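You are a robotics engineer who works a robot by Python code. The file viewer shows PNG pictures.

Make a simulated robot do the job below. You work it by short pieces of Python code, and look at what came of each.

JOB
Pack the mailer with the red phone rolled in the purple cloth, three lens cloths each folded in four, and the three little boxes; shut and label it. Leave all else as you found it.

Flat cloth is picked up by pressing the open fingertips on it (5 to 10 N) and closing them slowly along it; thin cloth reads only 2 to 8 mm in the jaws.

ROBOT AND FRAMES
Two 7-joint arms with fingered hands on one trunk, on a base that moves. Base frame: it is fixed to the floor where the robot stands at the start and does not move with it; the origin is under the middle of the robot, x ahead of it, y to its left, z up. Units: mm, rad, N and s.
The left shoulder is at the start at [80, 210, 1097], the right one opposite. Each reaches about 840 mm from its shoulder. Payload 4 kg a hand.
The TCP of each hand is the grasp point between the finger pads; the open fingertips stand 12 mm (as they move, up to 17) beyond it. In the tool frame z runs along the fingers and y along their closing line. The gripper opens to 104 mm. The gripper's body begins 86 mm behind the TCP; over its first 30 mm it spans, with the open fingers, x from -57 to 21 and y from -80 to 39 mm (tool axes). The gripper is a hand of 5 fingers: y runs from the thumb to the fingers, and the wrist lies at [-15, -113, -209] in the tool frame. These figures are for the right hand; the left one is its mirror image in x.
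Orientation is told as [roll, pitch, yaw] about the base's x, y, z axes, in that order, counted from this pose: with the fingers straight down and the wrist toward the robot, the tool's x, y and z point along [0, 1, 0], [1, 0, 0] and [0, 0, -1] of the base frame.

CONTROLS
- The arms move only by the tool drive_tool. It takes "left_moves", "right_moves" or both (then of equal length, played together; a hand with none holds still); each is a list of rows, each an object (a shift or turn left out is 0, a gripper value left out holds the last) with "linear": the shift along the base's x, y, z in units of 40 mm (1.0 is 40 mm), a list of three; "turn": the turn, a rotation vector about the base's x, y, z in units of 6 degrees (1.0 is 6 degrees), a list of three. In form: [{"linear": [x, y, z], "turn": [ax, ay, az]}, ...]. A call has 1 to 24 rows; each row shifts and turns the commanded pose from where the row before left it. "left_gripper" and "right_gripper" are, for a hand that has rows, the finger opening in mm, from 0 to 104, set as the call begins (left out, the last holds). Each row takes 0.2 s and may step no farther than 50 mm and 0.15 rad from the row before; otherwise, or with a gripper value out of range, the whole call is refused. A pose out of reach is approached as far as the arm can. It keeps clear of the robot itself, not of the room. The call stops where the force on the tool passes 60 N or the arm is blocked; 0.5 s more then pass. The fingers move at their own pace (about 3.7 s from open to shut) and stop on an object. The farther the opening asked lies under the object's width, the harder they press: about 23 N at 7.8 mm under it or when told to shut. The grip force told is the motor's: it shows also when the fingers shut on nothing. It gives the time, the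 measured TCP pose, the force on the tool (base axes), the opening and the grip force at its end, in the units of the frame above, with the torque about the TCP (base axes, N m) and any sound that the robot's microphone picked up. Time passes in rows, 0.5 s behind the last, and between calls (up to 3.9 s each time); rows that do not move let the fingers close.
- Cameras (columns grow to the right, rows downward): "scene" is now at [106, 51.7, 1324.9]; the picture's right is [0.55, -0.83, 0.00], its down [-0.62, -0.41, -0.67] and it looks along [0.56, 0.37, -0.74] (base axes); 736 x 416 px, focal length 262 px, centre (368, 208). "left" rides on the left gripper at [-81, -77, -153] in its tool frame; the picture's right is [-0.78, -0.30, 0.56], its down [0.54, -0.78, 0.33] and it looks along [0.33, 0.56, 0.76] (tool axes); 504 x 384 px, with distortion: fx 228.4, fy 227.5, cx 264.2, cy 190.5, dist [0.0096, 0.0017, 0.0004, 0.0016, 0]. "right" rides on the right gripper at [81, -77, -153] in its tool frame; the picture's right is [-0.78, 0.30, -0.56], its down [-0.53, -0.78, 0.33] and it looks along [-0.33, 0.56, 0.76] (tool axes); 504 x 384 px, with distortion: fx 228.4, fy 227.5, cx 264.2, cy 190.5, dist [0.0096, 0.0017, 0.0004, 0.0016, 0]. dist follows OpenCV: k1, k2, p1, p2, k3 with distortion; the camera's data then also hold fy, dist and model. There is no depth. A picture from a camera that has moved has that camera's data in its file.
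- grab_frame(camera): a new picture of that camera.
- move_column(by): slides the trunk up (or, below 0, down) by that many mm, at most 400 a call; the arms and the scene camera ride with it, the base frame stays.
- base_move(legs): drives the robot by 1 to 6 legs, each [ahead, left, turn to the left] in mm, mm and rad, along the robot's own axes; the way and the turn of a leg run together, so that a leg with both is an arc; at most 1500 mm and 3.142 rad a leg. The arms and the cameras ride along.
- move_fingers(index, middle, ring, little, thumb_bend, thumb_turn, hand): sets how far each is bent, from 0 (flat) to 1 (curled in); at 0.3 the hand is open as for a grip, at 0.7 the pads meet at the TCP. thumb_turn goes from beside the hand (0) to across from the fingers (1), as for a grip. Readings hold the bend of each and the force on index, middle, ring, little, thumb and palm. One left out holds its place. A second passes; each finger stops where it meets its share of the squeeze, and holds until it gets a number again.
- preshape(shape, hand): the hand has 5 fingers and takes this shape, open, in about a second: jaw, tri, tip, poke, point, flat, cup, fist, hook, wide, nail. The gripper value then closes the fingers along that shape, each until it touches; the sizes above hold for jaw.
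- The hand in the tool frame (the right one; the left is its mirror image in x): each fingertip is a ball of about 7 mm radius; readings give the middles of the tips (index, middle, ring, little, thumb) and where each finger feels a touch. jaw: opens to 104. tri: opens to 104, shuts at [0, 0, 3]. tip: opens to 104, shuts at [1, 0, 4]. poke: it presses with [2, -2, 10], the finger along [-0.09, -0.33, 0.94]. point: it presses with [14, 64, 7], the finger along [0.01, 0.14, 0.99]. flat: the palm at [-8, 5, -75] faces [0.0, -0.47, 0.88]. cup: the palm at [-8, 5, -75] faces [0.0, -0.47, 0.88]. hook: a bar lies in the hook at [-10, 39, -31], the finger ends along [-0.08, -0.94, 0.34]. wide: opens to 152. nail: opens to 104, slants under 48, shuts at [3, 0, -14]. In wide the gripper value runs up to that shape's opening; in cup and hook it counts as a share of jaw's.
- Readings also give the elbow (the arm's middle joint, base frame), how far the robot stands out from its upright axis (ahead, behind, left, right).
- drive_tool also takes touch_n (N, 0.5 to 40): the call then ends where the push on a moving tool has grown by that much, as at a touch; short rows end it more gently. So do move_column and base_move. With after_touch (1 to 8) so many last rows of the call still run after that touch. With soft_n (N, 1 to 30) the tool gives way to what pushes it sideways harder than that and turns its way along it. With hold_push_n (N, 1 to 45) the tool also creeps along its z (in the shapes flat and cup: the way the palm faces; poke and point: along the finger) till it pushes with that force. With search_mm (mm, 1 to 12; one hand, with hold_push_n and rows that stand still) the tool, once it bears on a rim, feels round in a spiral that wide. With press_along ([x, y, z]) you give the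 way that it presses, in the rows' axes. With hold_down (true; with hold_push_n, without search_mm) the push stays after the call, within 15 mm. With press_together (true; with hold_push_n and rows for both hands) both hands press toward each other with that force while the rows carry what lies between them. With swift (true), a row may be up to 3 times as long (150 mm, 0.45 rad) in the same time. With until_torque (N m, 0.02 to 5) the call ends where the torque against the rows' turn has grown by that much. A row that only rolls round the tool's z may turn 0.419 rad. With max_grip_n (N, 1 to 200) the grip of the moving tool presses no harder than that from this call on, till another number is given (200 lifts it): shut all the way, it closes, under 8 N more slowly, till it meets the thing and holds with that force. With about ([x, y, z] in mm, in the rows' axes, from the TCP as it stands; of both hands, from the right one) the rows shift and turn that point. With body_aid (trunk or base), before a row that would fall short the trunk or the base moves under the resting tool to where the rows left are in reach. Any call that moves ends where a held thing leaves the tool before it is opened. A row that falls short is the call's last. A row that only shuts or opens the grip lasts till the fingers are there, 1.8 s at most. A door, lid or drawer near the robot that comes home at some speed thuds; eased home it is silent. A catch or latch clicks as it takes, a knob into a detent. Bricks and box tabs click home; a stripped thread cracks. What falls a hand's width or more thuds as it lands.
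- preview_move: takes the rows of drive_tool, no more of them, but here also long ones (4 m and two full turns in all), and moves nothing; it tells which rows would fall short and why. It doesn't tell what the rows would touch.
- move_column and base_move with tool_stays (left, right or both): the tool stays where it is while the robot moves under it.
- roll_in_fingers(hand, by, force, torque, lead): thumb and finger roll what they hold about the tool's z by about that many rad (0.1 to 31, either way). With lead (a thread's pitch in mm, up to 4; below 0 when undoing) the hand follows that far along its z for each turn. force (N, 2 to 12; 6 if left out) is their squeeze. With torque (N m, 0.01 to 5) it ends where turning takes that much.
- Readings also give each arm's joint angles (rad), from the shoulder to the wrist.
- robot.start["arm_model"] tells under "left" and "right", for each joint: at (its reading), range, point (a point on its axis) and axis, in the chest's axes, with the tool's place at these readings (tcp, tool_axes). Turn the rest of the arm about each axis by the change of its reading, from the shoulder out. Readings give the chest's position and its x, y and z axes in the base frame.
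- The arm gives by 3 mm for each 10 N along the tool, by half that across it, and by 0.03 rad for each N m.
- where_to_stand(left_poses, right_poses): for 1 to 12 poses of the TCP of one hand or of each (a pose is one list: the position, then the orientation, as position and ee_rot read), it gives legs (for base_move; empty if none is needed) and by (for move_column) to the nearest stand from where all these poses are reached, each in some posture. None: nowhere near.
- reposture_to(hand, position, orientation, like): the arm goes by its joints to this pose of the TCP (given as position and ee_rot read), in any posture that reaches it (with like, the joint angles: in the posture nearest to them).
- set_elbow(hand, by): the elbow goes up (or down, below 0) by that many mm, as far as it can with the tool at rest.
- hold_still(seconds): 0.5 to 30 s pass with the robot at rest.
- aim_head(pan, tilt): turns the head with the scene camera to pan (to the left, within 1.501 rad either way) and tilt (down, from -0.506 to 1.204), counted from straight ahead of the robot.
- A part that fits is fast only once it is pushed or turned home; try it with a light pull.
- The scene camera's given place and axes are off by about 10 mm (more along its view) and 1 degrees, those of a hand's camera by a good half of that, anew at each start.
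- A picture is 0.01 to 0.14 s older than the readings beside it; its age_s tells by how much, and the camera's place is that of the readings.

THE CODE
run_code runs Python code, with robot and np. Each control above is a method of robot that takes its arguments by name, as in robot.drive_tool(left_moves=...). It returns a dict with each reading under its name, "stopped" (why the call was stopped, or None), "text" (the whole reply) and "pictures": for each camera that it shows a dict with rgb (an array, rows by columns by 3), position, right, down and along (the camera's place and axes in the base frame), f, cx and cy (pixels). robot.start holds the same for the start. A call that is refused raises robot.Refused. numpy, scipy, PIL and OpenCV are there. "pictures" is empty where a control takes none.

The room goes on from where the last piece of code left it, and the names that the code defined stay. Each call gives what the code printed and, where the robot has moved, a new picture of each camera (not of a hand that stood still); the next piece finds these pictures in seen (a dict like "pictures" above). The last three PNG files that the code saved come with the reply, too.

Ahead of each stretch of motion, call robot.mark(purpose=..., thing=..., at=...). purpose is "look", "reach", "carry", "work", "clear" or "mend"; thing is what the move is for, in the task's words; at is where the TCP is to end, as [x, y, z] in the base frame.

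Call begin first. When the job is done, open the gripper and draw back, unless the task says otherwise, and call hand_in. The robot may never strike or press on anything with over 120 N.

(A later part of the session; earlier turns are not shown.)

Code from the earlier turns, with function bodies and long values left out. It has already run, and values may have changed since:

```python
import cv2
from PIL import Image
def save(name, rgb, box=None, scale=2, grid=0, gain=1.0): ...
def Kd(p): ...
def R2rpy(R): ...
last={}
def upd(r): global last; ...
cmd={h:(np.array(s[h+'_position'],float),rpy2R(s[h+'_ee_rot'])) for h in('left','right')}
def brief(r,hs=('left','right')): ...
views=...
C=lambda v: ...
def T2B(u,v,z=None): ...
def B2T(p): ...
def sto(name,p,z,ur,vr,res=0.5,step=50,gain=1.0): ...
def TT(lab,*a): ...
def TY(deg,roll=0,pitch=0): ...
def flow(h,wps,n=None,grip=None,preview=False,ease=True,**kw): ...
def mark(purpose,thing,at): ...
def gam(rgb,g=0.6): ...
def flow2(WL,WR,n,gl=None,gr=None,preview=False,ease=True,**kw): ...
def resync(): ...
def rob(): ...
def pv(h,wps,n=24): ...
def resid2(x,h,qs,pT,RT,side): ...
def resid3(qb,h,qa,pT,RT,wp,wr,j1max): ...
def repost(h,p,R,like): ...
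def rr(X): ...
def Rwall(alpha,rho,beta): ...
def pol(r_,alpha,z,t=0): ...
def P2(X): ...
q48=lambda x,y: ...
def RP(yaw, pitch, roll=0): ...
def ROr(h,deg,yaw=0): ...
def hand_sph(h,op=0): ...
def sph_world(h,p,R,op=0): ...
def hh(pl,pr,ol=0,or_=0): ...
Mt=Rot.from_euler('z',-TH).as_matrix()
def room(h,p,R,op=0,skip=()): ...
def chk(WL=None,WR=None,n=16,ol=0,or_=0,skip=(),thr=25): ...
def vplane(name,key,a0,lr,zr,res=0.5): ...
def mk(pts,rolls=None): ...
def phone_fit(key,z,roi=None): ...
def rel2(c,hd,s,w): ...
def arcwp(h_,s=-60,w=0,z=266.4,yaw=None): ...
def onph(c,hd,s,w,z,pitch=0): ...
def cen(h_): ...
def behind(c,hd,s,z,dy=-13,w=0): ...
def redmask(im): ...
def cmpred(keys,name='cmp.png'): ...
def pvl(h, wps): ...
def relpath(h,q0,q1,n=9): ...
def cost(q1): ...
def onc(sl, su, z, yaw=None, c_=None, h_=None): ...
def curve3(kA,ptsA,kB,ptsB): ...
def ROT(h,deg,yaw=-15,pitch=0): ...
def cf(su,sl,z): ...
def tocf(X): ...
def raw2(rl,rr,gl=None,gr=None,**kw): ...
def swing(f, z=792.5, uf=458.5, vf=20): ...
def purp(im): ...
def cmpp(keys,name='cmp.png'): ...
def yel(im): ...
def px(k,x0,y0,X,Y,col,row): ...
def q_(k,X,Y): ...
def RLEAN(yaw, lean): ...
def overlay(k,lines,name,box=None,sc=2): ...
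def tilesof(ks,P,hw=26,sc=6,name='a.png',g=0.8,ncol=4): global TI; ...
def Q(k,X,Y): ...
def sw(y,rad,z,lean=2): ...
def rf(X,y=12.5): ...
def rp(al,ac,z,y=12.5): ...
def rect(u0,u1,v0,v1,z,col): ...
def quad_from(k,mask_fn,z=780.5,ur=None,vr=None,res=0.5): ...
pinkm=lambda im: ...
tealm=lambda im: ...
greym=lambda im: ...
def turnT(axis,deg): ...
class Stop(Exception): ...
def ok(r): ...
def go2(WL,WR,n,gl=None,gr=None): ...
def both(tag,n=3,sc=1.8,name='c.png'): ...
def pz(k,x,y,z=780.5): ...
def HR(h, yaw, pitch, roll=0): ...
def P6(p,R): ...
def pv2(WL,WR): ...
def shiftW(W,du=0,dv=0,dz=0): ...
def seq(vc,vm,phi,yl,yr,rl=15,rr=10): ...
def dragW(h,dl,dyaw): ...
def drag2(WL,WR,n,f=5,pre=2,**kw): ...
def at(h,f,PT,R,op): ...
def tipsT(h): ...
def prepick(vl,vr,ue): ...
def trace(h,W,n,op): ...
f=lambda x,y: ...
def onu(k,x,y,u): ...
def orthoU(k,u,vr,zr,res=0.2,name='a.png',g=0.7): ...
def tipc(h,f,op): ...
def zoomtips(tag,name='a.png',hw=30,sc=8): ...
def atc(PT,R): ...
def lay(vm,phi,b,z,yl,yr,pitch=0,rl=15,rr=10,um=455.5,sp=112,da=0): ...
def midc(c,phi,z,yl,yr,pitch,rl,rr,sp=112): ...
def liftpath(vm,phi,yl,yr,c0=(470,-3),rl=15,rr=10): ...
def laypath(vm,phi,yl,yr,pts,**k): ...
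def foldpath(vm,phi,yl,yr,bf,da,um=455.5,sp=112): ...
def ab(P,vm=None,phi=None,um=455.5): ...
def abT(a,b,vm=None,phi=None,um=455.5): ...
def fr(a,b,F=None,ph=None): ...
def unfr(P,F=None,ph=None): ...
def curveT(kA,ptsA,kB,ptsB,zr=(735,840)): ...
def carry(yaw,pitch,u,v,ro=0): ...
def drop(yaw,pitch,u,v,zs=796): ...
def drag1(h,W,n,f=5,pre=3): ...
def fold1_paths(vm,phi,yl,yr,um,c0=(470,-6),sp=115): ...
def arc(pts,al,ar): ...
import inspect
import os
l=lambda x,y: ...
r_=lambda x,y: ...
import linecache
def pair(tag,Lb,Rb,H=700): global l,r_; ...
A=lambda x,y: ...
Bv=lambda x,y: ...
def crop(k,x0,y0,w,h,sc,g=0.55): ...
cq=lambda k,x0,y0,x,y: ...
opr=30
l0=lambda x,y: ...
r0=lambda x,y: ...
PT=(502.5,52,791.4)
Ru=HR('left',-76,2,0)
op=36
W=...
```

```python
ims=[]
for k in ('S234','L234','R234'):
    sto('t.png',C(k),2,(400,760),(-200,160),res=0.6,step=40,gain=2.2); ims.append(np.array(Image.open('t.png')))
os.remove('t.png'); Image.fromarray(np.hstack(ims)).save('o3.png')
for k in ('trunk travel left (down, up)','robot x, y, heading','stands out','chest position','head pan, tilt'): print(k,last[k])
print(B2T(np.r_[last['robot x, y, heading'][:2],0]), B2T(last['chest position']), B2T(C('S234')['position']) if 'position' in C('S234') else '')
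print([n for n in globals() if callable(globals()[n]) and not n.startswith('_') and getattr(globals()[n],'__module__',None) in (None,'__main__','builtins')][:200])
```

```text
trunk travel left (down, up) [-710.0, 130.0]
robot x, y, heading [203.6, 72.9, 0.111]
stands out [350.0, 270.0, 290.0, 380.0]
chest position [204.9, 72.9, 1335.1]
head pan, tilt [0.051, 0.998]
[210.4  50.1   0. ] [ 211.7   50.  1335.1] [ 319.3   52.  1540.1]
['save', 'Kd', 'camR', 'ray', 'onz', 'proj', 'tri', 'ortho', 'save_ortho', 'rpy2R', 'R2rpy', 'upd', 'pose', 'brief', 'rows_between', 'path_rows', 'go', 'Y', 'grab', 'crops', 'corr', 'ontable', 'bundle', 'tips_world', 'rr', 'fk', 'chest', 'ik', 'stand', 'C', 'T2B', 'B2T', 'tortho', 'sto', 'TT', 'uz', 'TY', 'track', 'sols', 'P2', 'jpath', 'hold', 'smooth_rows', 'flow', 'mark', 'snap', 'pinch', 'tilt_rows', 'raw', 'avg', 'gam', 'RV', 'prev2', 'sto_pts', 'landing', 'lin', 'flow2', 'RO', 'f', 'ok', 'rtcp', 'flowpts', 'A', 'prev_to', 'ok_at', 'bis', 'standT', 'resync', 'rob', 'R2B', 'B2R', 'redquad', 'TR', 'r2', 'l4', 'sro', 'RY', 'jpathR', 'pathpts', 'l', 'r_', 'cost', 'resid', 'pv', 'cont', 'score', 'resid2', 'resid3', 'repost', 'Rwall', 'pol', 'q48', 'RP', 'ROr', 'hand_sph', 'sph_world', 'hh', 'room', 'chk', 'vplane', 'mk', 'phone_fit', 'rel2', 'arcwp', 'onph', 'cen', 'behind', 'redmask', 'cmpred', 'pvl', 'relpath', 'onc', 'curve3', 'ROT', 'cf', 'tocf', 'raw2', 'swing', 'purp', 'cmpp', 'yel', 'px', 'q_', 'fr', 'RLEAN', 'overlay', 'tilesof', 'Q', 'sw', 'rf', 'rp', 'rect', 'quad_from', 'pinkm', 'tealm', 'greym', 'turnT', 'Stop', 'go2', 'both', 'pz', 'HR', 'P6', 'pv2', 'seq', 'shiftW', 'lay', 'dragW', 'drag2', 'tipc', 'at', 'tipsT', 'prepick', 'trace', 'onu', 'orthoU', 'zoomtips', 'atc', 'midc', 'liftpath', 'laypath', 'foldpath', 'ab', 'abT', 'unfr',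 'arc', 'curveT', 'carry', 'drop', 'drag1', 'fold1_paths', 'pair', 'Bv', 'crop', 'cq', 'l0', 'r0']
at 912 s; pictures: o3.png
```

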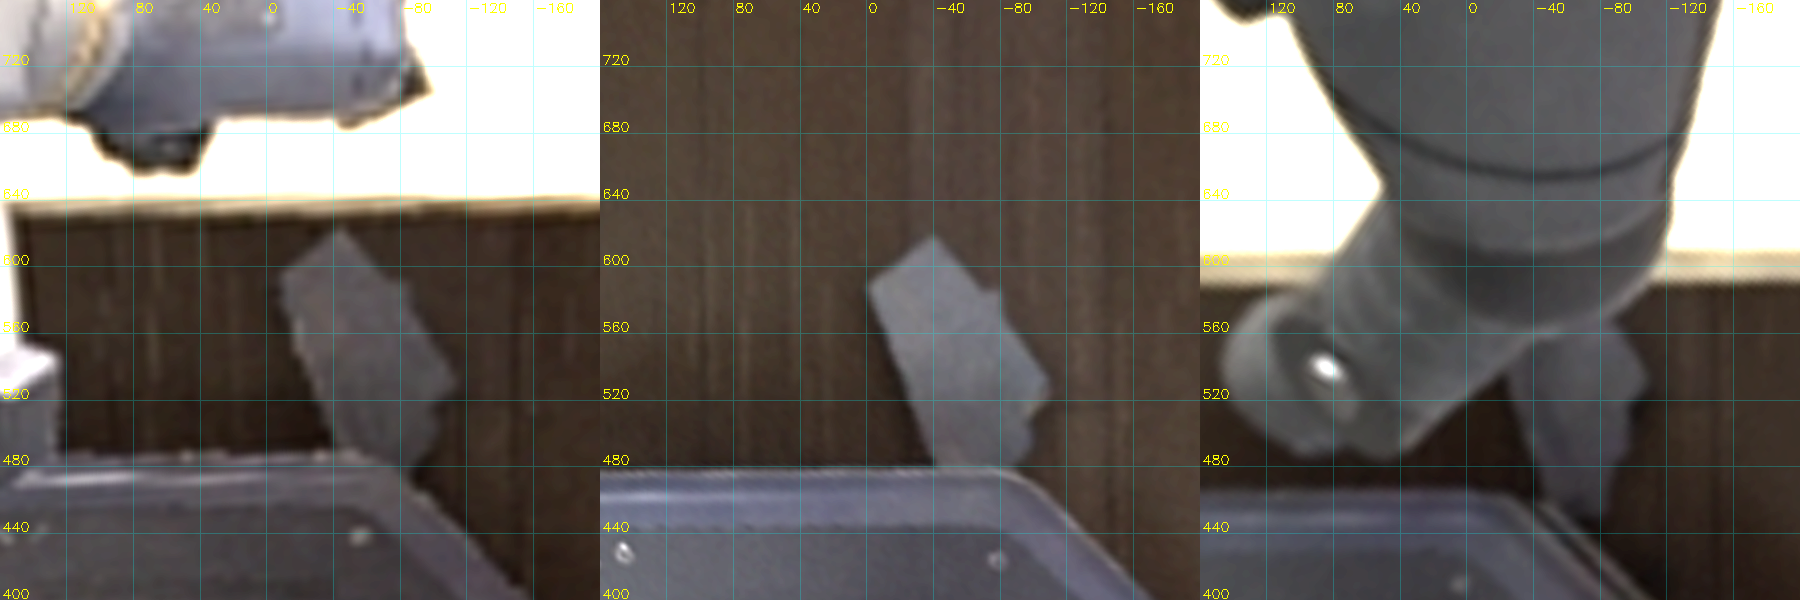

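```python
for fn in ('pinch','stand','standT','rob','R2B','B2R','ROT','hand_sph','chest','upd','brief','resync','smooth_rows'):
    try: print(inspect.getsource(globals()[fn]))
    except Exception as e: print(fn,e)
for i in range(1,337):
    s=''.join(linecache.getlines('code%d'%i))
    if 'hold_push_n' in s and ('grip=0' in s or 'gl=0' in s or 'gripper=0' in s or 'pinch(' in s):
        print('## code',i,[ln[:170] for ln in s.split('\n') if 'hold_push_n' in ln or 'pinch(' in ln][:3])
print(pz('L234',*f(650,368),0),pz('R234',*f(1287-907,366),0))
```

```text
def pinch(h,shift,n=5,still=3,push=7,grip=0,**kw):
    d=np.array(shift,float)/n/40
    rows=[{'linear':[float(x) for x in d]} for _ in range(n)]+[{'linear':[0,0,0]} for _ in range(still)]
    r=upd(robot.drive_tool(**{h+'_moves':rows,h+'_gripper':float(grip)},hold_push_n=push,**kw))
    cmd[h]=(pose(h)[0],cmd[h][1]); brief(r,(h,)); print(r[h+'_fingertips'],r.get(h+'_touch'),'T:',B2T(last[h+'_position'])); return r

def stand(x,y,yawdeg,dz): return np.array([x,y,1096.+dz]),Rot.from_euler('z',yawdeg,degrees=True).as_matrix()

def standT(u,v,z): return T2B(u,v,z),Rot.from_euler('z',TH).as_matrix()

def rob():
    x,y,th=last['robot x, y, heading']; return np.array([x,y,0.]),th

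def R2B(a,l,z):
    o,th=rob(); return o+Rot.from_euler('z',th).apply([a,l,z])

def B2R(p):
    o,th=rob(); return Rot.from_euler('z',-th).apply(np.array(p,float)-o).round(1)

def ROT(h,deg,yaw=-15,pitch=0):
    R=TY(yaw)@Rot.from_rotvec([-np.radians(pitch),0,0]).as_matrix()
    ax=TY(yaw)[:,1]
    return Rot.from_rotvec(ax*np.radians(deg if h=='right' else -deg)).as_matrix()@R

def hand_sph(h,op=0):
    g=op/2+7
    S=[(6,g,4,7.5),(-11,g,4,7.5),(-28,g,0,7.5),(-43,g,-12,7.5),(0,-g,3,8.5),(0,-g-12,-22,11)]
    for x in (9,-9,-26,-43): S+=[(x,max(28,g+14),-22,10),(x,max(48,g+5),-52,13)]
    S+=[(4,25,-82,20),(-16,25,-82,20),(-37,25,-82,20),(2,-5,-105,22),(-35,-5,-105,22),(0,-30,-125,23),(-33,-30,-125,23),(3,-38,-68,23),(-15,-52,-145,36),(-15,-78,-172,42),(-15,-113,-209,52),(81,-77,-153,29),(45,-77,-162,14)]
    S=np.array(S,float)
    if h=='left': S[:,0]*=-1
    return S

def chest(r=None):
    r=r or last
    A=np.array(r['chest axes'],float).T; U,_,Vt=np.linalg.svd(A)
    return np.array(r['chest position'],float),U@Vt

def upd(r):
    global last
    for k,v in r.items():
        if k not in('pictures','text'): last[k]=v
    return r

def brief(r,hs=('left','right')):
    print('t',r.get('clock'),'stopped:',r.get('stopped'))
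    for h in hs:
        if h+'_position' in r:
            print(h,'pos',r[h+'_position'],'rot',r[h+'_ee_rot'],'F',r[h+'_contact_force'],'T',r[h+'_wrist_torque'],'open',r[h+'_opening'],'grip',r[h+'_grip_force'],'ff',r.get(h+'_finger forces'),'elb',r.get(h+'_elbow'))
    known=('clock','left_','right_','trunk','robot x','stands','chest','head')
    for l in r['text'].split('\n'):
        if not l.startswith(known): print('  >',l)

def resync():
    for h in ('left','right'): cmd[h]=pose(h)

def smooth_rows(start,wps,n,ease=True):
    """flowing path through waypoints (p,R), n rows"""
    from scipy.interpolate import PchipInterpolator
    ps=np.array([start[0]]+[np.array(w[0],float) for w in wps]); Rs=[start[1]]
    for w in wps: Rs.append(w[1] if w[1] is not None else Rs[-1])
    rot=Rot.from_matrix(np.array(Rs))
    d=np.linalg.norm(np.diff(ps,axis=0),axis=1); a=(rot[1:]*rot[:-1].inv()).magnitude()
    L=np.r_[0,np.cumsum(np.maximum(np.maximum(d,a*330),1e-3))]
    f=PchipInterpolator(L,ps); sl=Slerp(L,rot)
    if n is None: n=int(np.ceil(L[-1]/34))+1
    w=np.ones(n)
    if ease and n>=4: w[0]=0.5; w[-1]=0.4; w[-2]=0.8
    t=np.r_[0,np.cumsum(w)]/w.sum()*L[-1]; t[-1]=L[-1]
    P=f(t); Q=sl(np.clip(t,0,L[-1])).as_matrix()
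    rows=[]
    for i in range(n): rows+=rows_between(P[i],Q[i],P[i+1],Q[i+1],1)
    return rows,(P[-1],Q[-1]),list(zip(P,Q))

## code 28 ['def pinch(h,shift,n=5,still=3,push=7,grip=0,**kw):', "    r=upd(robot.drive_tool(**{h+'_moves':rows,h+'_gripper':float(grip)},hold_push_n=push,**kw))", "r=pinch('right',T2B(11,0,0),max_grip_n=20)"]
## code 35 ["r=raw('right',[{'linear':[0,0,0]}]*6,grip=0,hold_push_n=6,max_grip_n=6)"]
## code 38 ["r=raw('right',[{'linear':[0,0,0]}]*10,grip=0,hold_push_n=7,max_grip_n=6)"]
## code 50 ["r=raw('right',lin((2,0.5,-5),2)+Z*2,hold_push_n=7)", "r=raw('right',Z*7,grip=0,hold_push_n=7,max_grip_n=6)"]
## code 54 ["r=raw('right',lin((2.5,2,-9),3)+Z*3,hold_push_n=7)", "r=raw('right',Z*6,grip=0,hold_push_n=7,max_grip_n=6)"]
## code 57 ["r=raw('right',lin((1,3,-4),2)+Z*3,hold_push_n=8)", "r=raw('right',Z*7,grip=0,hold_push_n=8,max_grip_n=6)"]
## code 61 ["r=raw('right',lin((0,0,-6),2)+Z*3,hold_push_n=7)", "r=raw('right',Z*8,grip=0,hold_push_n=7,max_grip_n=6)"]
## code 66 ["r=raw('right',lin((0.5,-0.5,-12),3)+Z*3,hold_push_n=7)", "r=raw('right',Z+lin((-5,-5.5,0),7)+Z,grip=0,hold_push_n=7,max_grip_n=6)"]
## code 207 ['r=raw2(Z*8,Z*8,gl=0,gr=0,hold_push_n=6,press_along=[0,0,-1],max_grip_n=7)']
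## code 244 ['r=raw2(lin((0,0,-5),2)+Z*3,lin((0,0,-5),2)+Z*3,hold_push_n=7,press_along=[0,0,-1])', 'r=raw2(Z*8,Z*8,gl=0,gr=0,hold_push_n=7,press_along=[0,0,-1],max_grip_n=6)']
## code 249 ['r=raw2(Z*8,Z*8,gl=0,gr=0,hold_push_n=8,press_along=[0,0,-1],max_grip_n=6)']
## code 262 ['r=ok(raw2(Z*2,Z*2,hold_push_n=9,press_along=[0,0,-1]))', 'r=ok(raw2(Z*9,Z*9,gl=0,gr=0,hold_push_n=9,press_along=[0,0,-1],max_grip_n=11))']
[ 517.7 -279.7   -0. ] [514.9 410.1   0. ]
at 912 s; pictures: none, as the robot has not moved
```

```python
print(robot.where_to_stand(right_poses=[P6(T2B(500,-60,10),TY(0)) if False else list(map(float,np.r_[T2B(500,-60,10),R2rpy(TY(0))])),list(map(float,np.r_[T2B(590,-30,10),R2rpy(TY(0))]))])['text'][:400])
WL=[(cmd['left'][0]+T2B(0,5,35),cmd['left'][1]),(T2B(490,110,930),HR('left',-50,22)),(T2B(510,230,1010),HR('left',-20,45))]
WR=[(cmd['right'][0]+T2B(8,0,18),HR('right',30,-4,28)),(T2B(520,-85,865),HR('right',18,0,14)),(T2B(545,-70,890),HR('right',10,3,4))]
chk(WL,WR,14,36,30); flow2(WL,WR,13,preview=True)
```

```text
legs: [[0.0, 225.0, 0.0]]
by: -700.0
hand-hand min (39, 7, 6) row 0 | tcp dist [130, 137, 166, 201, 234, 269, 304, 325]
   left {'table': ((3, 4), 0)}
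   right {'table': ((15, 2), 0)}
max step 31 mm 0.114 rad: every row is in reach
at 912 s; pictures: scene
```

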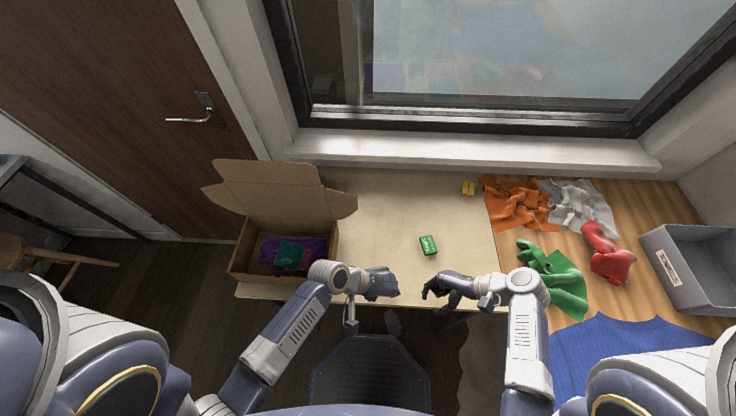

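```python
mark('mend','grey lens cloth',T2B(520,-55,10))
r=ok(flow2(WL,WR,13))
r=upd(robot.base_move(legs=[[-170,0,0]])); brief(r); resync()
print(last['robot x, y, heading'],B2T(rob()[0]),last['stands out'],B2T(last['left_elbow']),B2T(last['right_elbow']),B2T(last['left_position']),B2T(last['right_position']))
both(235,n=4)
ims=[]
for k in ('S235','R235'):
    sto('t.png',C(k),2,(360,720),(-200,160),res=0.6,step=40,gain=2.2); ims.append(np.array(Image.open('t.png')))
os.remove('t.png'); Image.fromarray(np.hstack(ims)).save('o3.png')
```

```text
t 915.8 stopped: None
left pos [482.6, 284.7, 1009.7] rot [0.0, -0.785, -0.237] F [-0.5, -1.7, -1.1] T [0.07, -0.13, 0.12] open 35.7 grip 0.0 ff [0.0, 0.1, 0.1, 0.1, 0.0, 0.0] elb [27.0, 193.0, 1171.0]
right pos [549.5, -9.9, 888.5] rot [0.072, -0.052, 0.286] F [-1.6, -0.8, -0.2] T [0.02, -0.1, 0.04] open 30.8 grip 0.2 ff [0.0, 0.0, 0.0, 0.0, 0.0, 0.0] elb [146.0, -143.0, 1080.9]
  > left joints allow a turn about the tool's z of: [4.014, -0.175]
  > right joints allow a turn about the tool's z of: [0.873, -1.92]
   left T: [ 510.9  230.  1009.7] q [0.265, -0.929, 0.244, 2.096, 1.936, -0.846, -1.957]
   right T: [545.1 -70.1 888.5] q [0.031, -0.501, -0.175, 2.028, 0.033, -0.841, -0.072]
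t 917.8 stopped: None
left pos [314.1, 265.6, 1009.7] rot [-0.002, -0.782, -0.237] F [0.4, -0.3, -0.1] T [0.05, -0.23, 0.08] open 35.7 grip 0.1 ff [0.0, 0.0, 0.1, 0.0, 0.1, 0.1] elb [-141.0, 175.0, 1171.0]
right pos [380.6, -29.5, 889.1] rot [0.072, -0.054, 0.284] F [-1.5, -1.1, 2.1] T [-0.1, -0.01, 0.1] open 30.8 grip 0.1 ff [0.0, 0.1, 0.0, 0.0, 0.0, 0.1] elb [-22.0, -162.0, 1081.0]
[38.0, 58.2, 0.11] [44.2 53.7  0. ] [380.0, 270.0, 320.0, 280.0] [-120.9  189.4 1171. ] [ -39.6 -158.6 1081. ] [ 341.3  229.5 1009.7] [375.1 -71.1 889.1]
at 918 s; pictures: scene, right, left, c.png, o3.png
```

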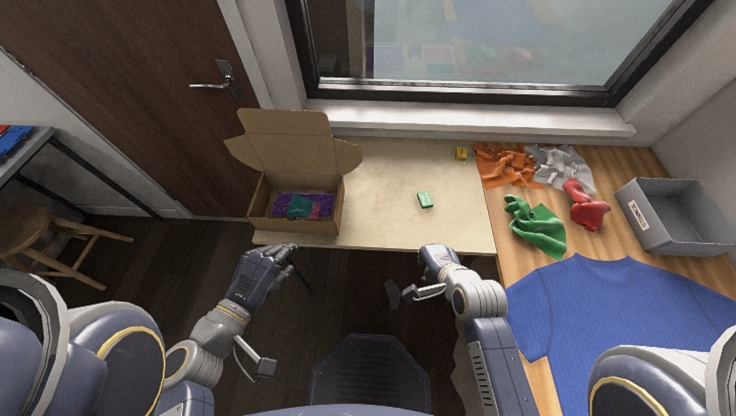

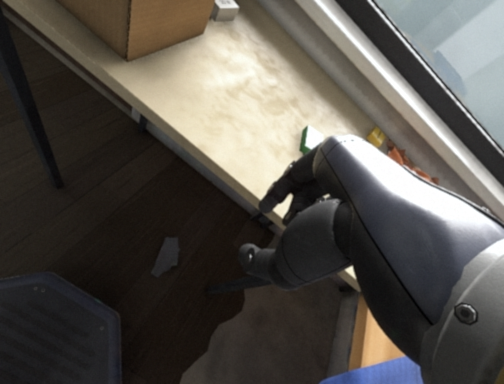

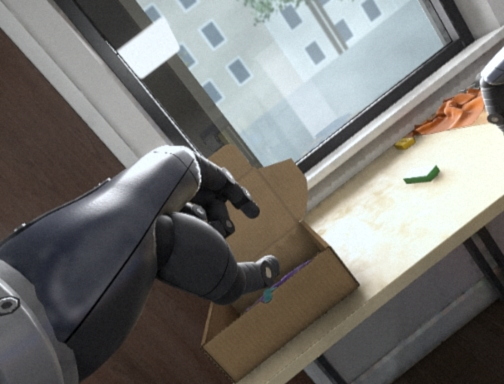

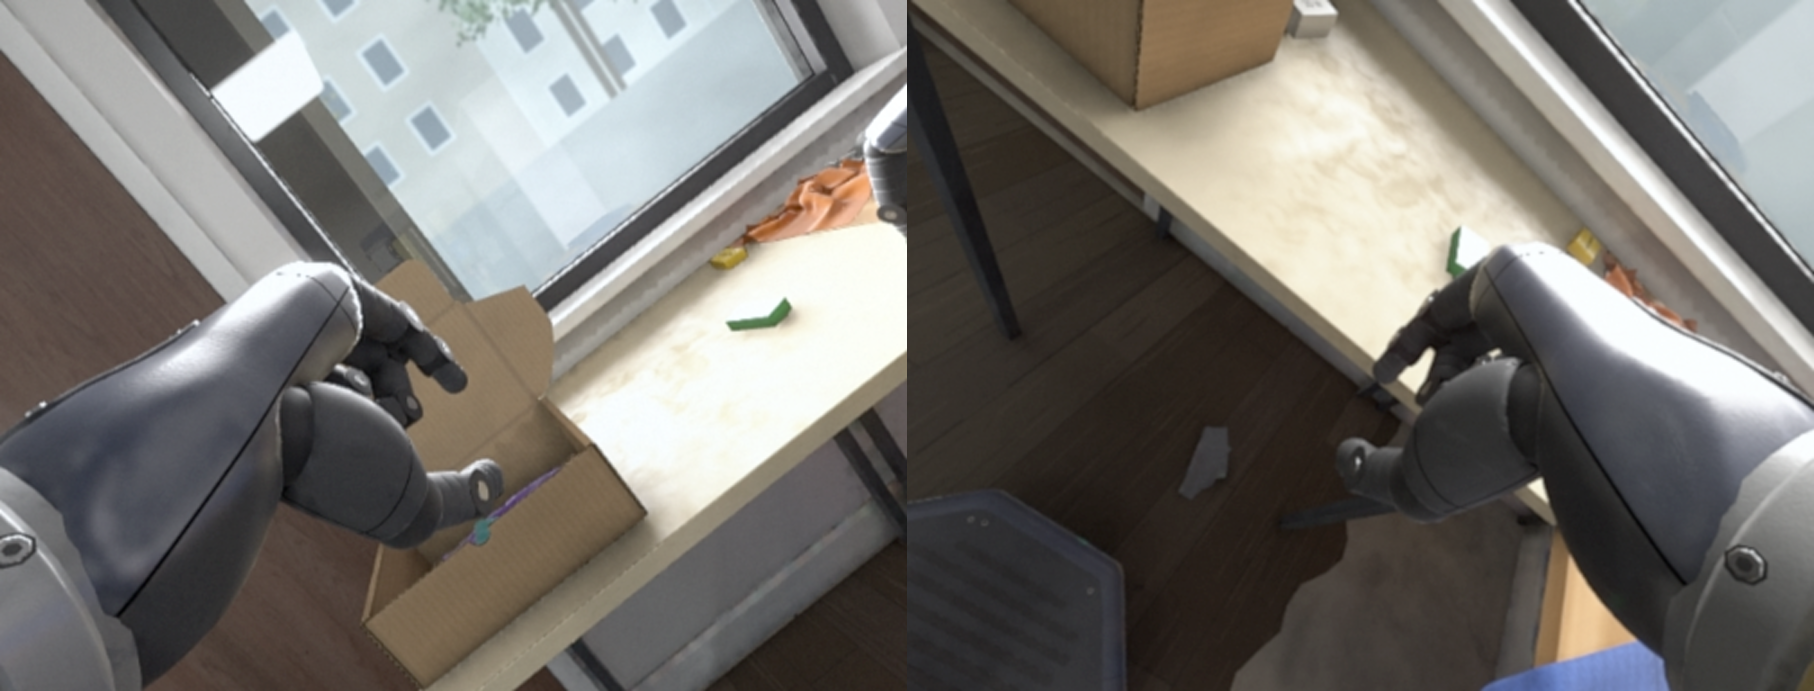

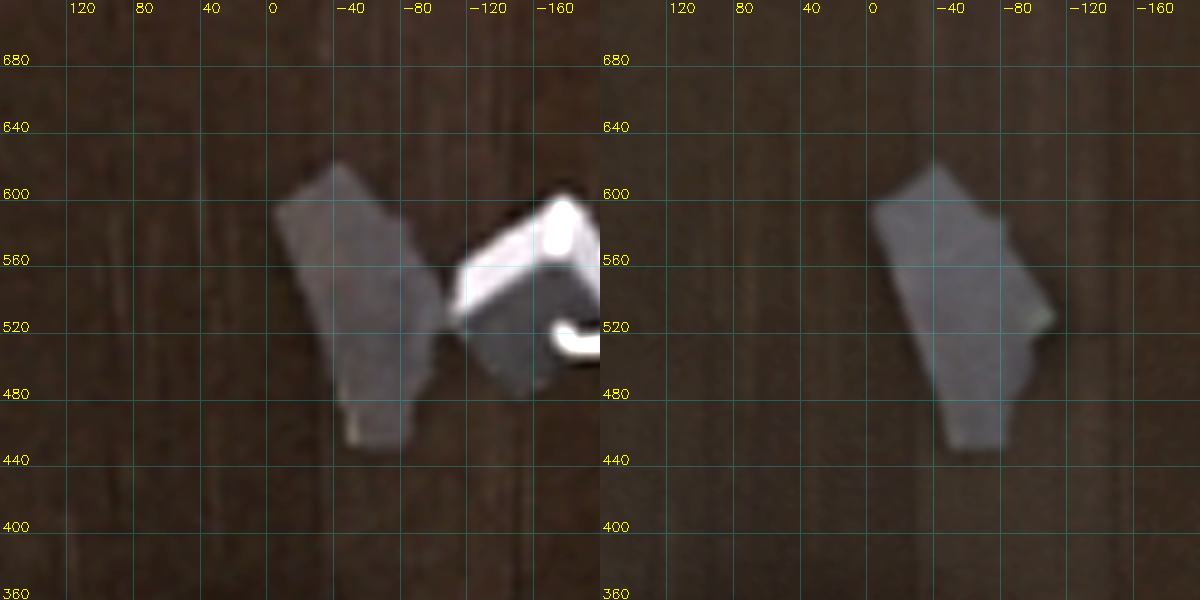

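```python
r=upd(robot.move_column(by=-400)); brief(r); resync()
if not r['stopped']:
    r=upd(robot.move_column(by=-240)); brief(r); resync()
print(last['trunk travel left (down, up)'],B2T(last['left_position']),B2T(last['right_position']))
both(236,n=6)
ims=[]
for k in ('S236','R236'):
    sto('t.png',C(k),2,(420,660),(-160,40),res=0.3,step=20,gain=2.2); ims.append(np.array(Image.open('t.png')))
os.remove('t.png'); Image.fromarray(np.hstack(ims)).save('o3.png')
```

```text
t 923.1 stopped: None
left pos [315.1, 266.1, 610.0] rot [-0.004, -0.78, -0.236] F [0.1, -1.7, -0.7] T [-0.01, -0.13, 0.27] open 35.7 grip 0.1 ff [0.0, 0.0, 0.0, 0.0, 0.0, 0.0] elb [-141.0, 175.0, 771.0]
right pos [381.9, -29.3, 489.4] rot [0.072, -0.052, 0.284] F [-0.6, -0.1, 0.7] T [-0.12, 0.13, 0.08] open 30.8 grip 0.0 ff [0.1, 0.0, 0.0, 0.1, 0.1, 0.1] elb [-22.0, -162.0, 681.0]
t 926.6 stopped: None
left pos [315.1, 265.5, 369.9] rot [-0.002, -0.78, -0.237] F [0.9, -1.8, -0.4] T [0.17, -0.17, 0.11] open 35.7 grip 0.2 ff [0.0, 0.0, 0.1, 0.0, 0.1, 0.0] elb [-141.0, 176.0, 532.1]
right pos [381.7, -29.3, 249.4] rot [0.072, -0.052, 0.284] F [-0.9, 1.3, 0.7] T [-0.3, 0.1, -0.08] open 30.8 grip 0.0 ff [0.0, 0.1, 0.0, 0.0, 0.0, 0.1] elb [-22.0, -162.0, 442.0]
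[-70.0, 770.0] [342.3 229.3 369.9] [376.2 -71.  249.4]
at 927 s; pictures: scene, right, left, c.png, o3.png
```

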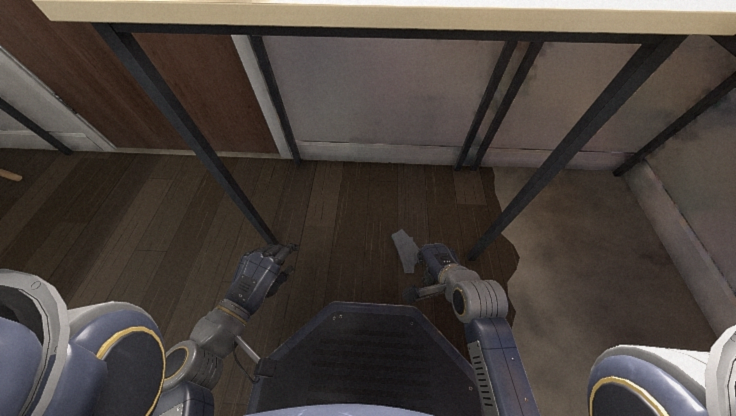

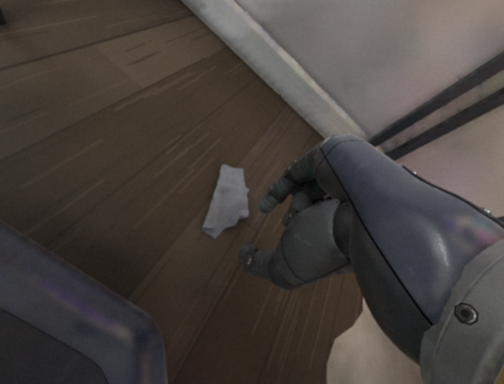

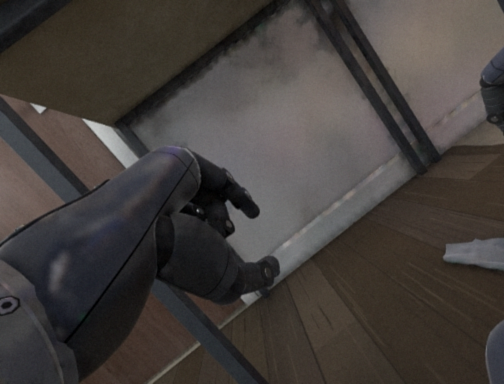

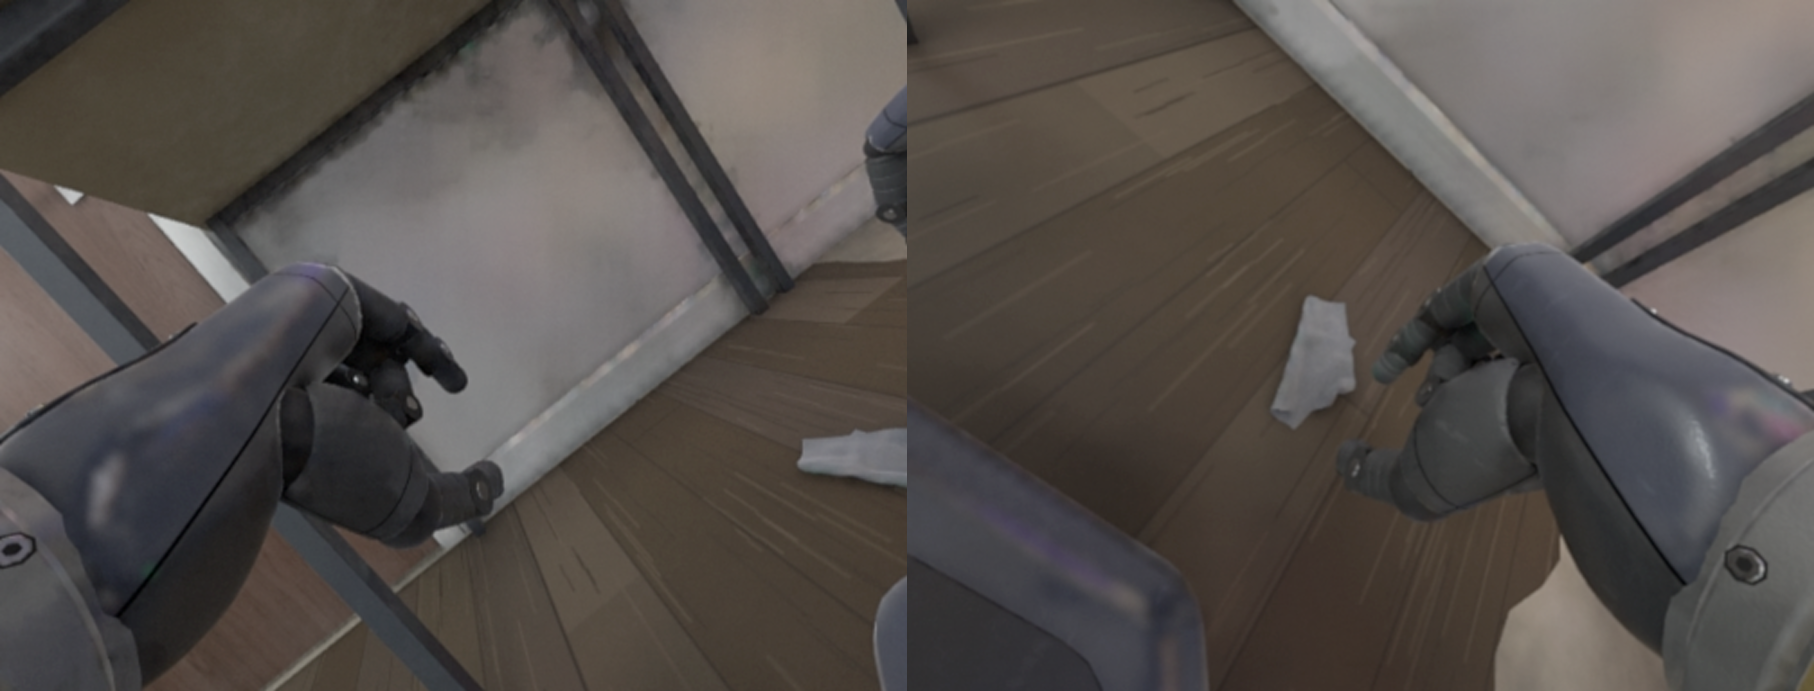

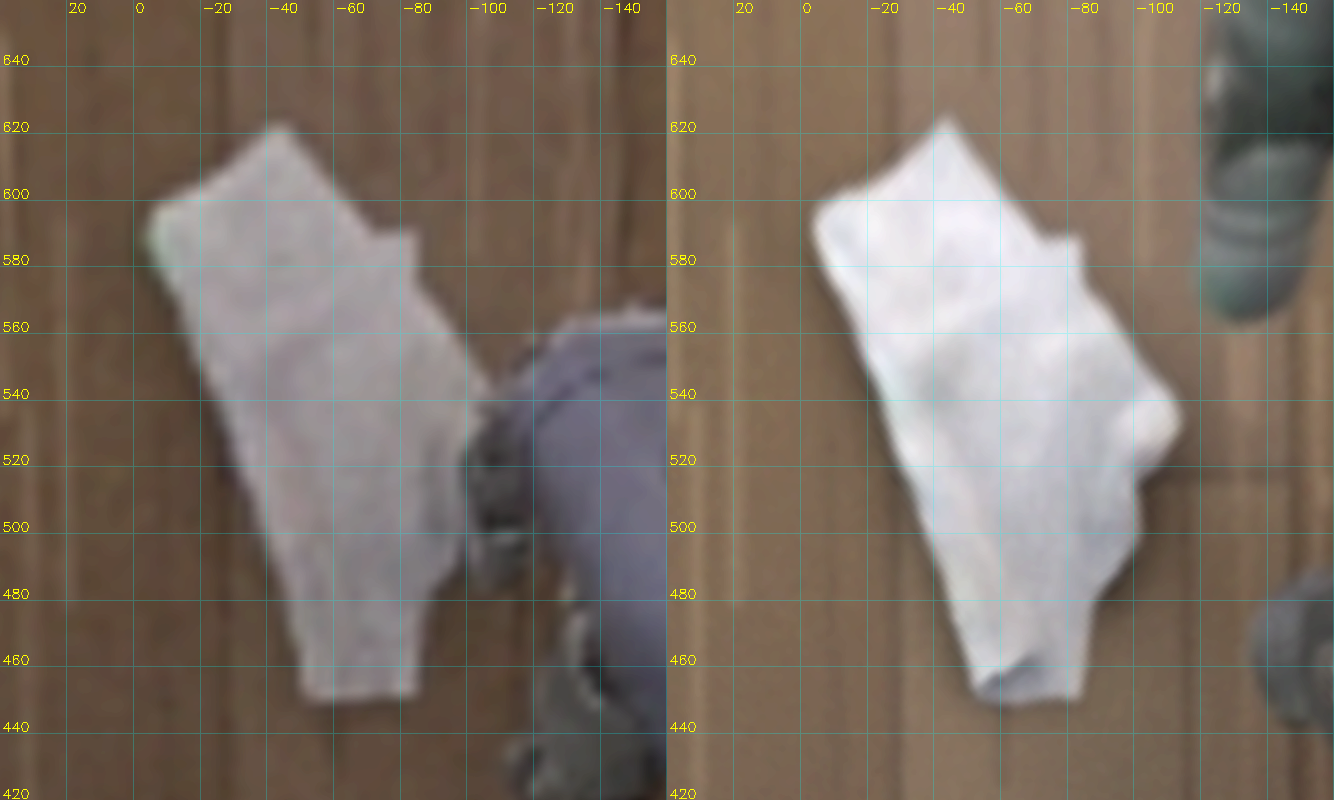

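```python
W=[(T2B(440,-85,200),HR('right',8,2,2)),(T2B(505,-105,90),HR('right',5,0,0))]
if flow('right',W,10,preview=True):
    mark('mend','grey lens cloth',W[-1][0])
    r=ok(flow('right',W,10))
    both(237,n=10)
    sto('t.png',C('R237'),2,(430,640),(-140,20),res=0.22,step=20,gain=1.0)
    a=np.array(Image.open('t.png')).astype(float); lo,hi=np.percentile(a,8),np.percentile(a,99); Image.fromarray(np.clip((a-lo)/(hi-lo)*255,0,255).astype(np.uint8)).save('t.png')
    im=views['R237'][1]['rgb'][60:290,110:310].astype(float); lo,hi=np.percentile(im,8),np.percentile(im,99.7)
    Image.fromarray(cv2.resize(np.clip((im-lo)/(hi-lo)*255,0,255).astype(np.uint8),None,fx=4,fy=4,interpolation=cv2.INTER_CUBIC)).save('z.png')
```

```text
10 rows, max step 25 mm 0.016 rad: every row is in reach
t 928.9 stopped: None
right pos [513.9, -49.2, 88.9] rot [0.005, 0.002, 0.196] F [-0.8, -1.9, 0.5] T [0.06, -0.03, 0.26] open 30.8 grip 0.1 ff [0.0, 0.0, 0.0, 0.1, 0.1, 0.0] elb [128.0, -149.0, 395.0]
  > right joints allow a turn about the tool's z of: [0.0, 0.0]
   T: [ 505.4 -105.3   88.9] q [0.066, 0.028, -0.178, 1.15, -0.017, -0.532, 0.044]
at 929 s; pictures: scene, right, c.png, t.png, z.png
```

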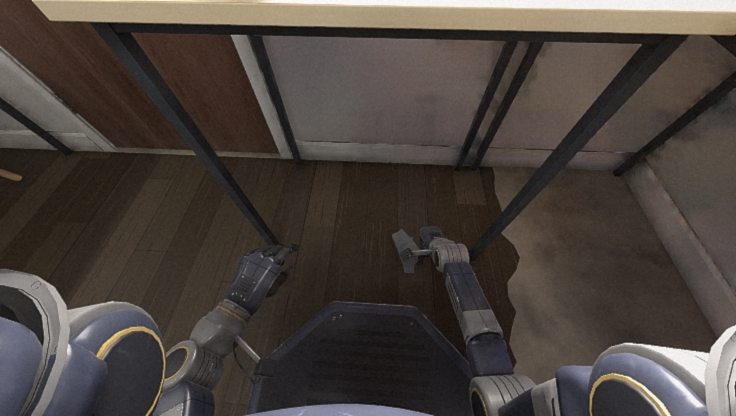

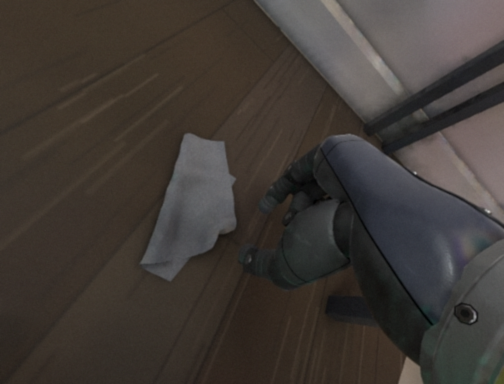

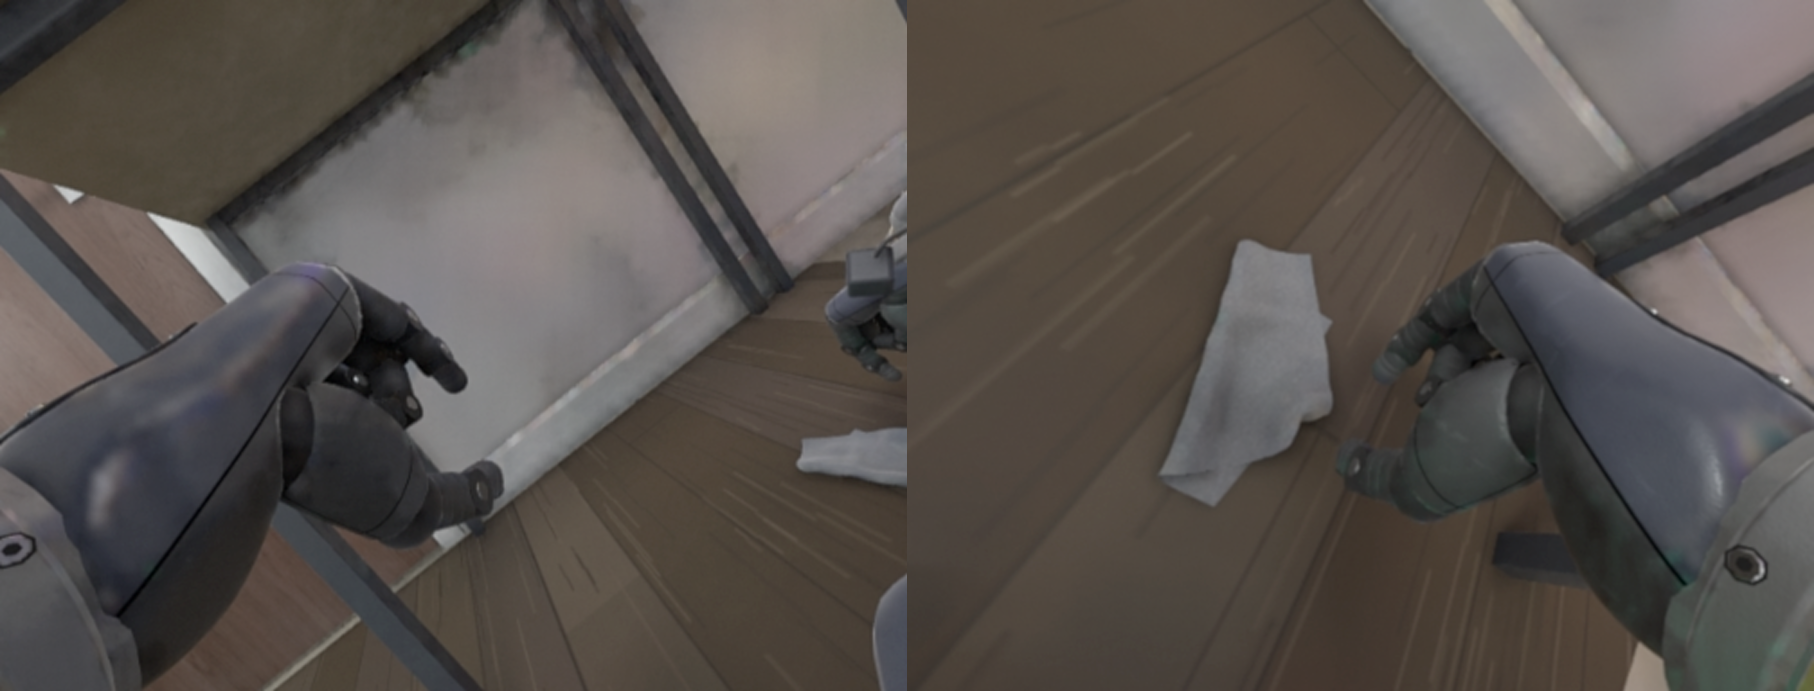

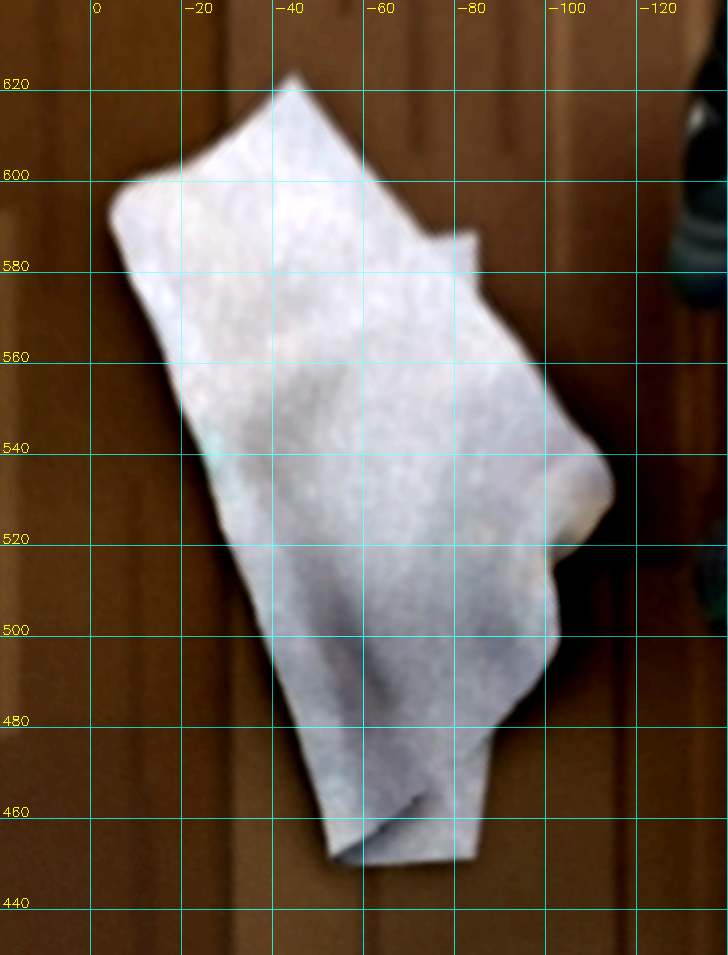

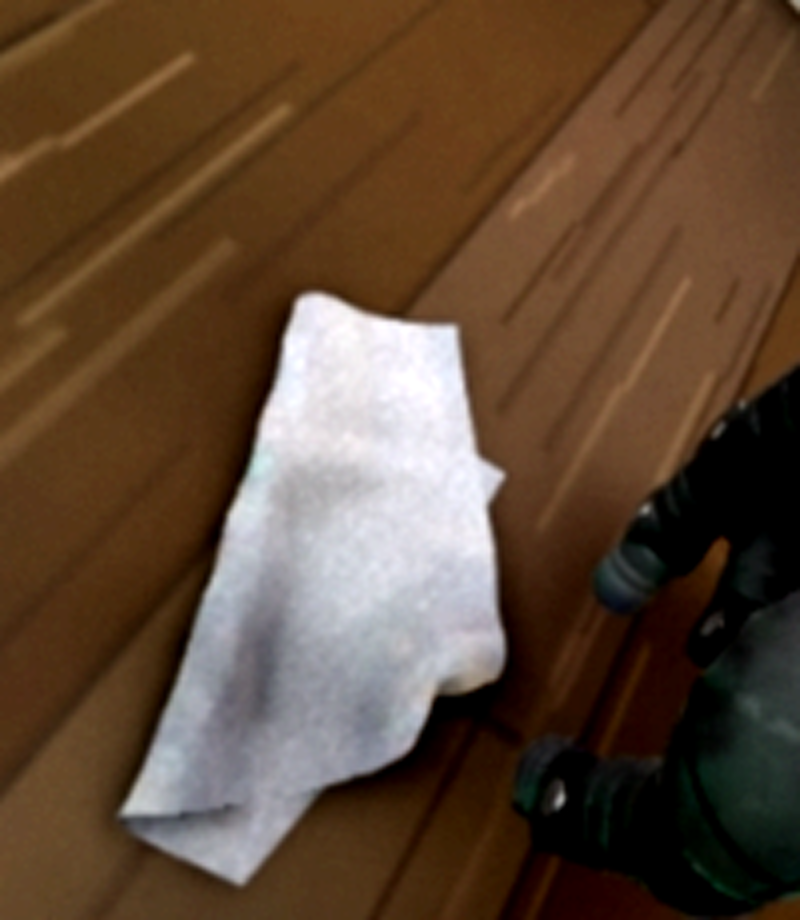

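```python
A_,r__=sph_world('left',*cmd['left'],36); A_=A_@Mt.T
print([(A_[i].round().tolist(),r__[i]) for i in np.argsort(A_[:,2]-r__)[:5]], A_[25].round(), A_[24].round())
Xd=TT('deck corner',('S236',414,307),('R236',*f(1185-907,570)))
Rf=HR('right',-4,0,0); op=23
W=[at('right','thumb',(566,-52,45),Rf,op),at('right','thumb',(576,-42.5,16),Rf,op),at('right','thumb',(576,-42.5,8),Rf,op)]
print(pv('right',W))
```

```text
[([328.0, 235.0, 350.0], np.float64(8.5)), ([303.0, 244.0, 360.0], np.float64(11.0)), ([271.0, 252.0, 392.0], np.float64(23.0)), ([365.0, 233.0, 385.0], np.float64(7.5)), ([360.0, 217.0, 385.0], np.float64(7.5))] [162. 209. 425.] [134. 321. 439.]
deck corner [292.2 -49.9 213.5] [1.5, 1.5]
right hand would fall short: row 23 (row 23: joint 4 at its end (1 is at the shoulder); short by 4.0 mm and 0.0 rad; the last pose is in reach with the trunk moved by -50
at 929 s; pictures: scene
```

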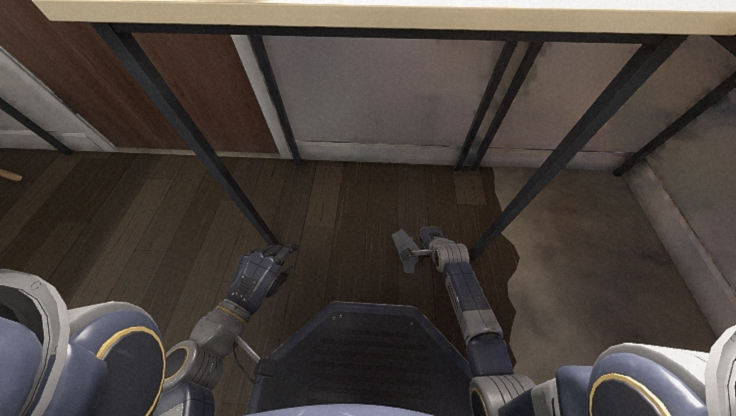

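```python
mark('mend','grey lens cloth',T2B(595,-44,12))
r=upd(robot.move_column(by=-45)); brief(r,('right',)); resync()
W=[at('right','thumb',(560,-55,38),Rf,op),at('right','thumb',(576,-42.5,17),Rf,op)]
if flow('right',W,7,preview=True):
    r=ok(flow('right',W,7,grip=op)); print(tipsT('right'))
    both(238,n=8)
    def stretch(name):
        a=np.array(Image.open(name)).astype(float); lo,hi=np.percentile(a,8),np.percentile(a,99); Image.fromarray(np.clip((a-lo)/(hi-lo)*255,0,255).astype(np.uint8)).save(name)
    sto('t.png',C('R238'),1,(500,650),(-130,20),res=0.2,step=20); stretch('t.png')
```

```text
t 930.1 stopped: None
right pos [513.3, -49.2, 44.7] rot [0.004, 0.002, 0.196] F [-1.8, -1.3, 0.3] T [0.06, -0.06, 0.16] open 30.8 grip 0.1 ff [0.1, 0.0, 0.0, 0.0, 0.1, 0.0] elb [127.0, -150.0, 349.0]
7 rows, max step 23 mm 0.036 rad: every row is in reach
t 931.7 stopped: None
right pos [596.7, 21.9, 20.6] rot [-0.003, 0.002, 0.042] F [0.8, 1.2, 2.0] T [-0.36, 0.32, 0.02] open 21.4 grip 0.1 ff [0.0, 0.0, 0.0, 0.1, 0.1, 0.1] elb [246.0, -116.0, 370.0]
  > right joints allow a turn about the tool's z of: [0.698, -0.175]
   T: [595.5 -43.7  20.6] q [-0.195, 0.442, -0.229, 0.588, -0.438, -0.483, 0.833]
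(array([614.8, -44.7,  16.3]), array([576.5, -42.1,  18.5]))
at 932 s; pictures: scene, right, left, c.png, t.png
```

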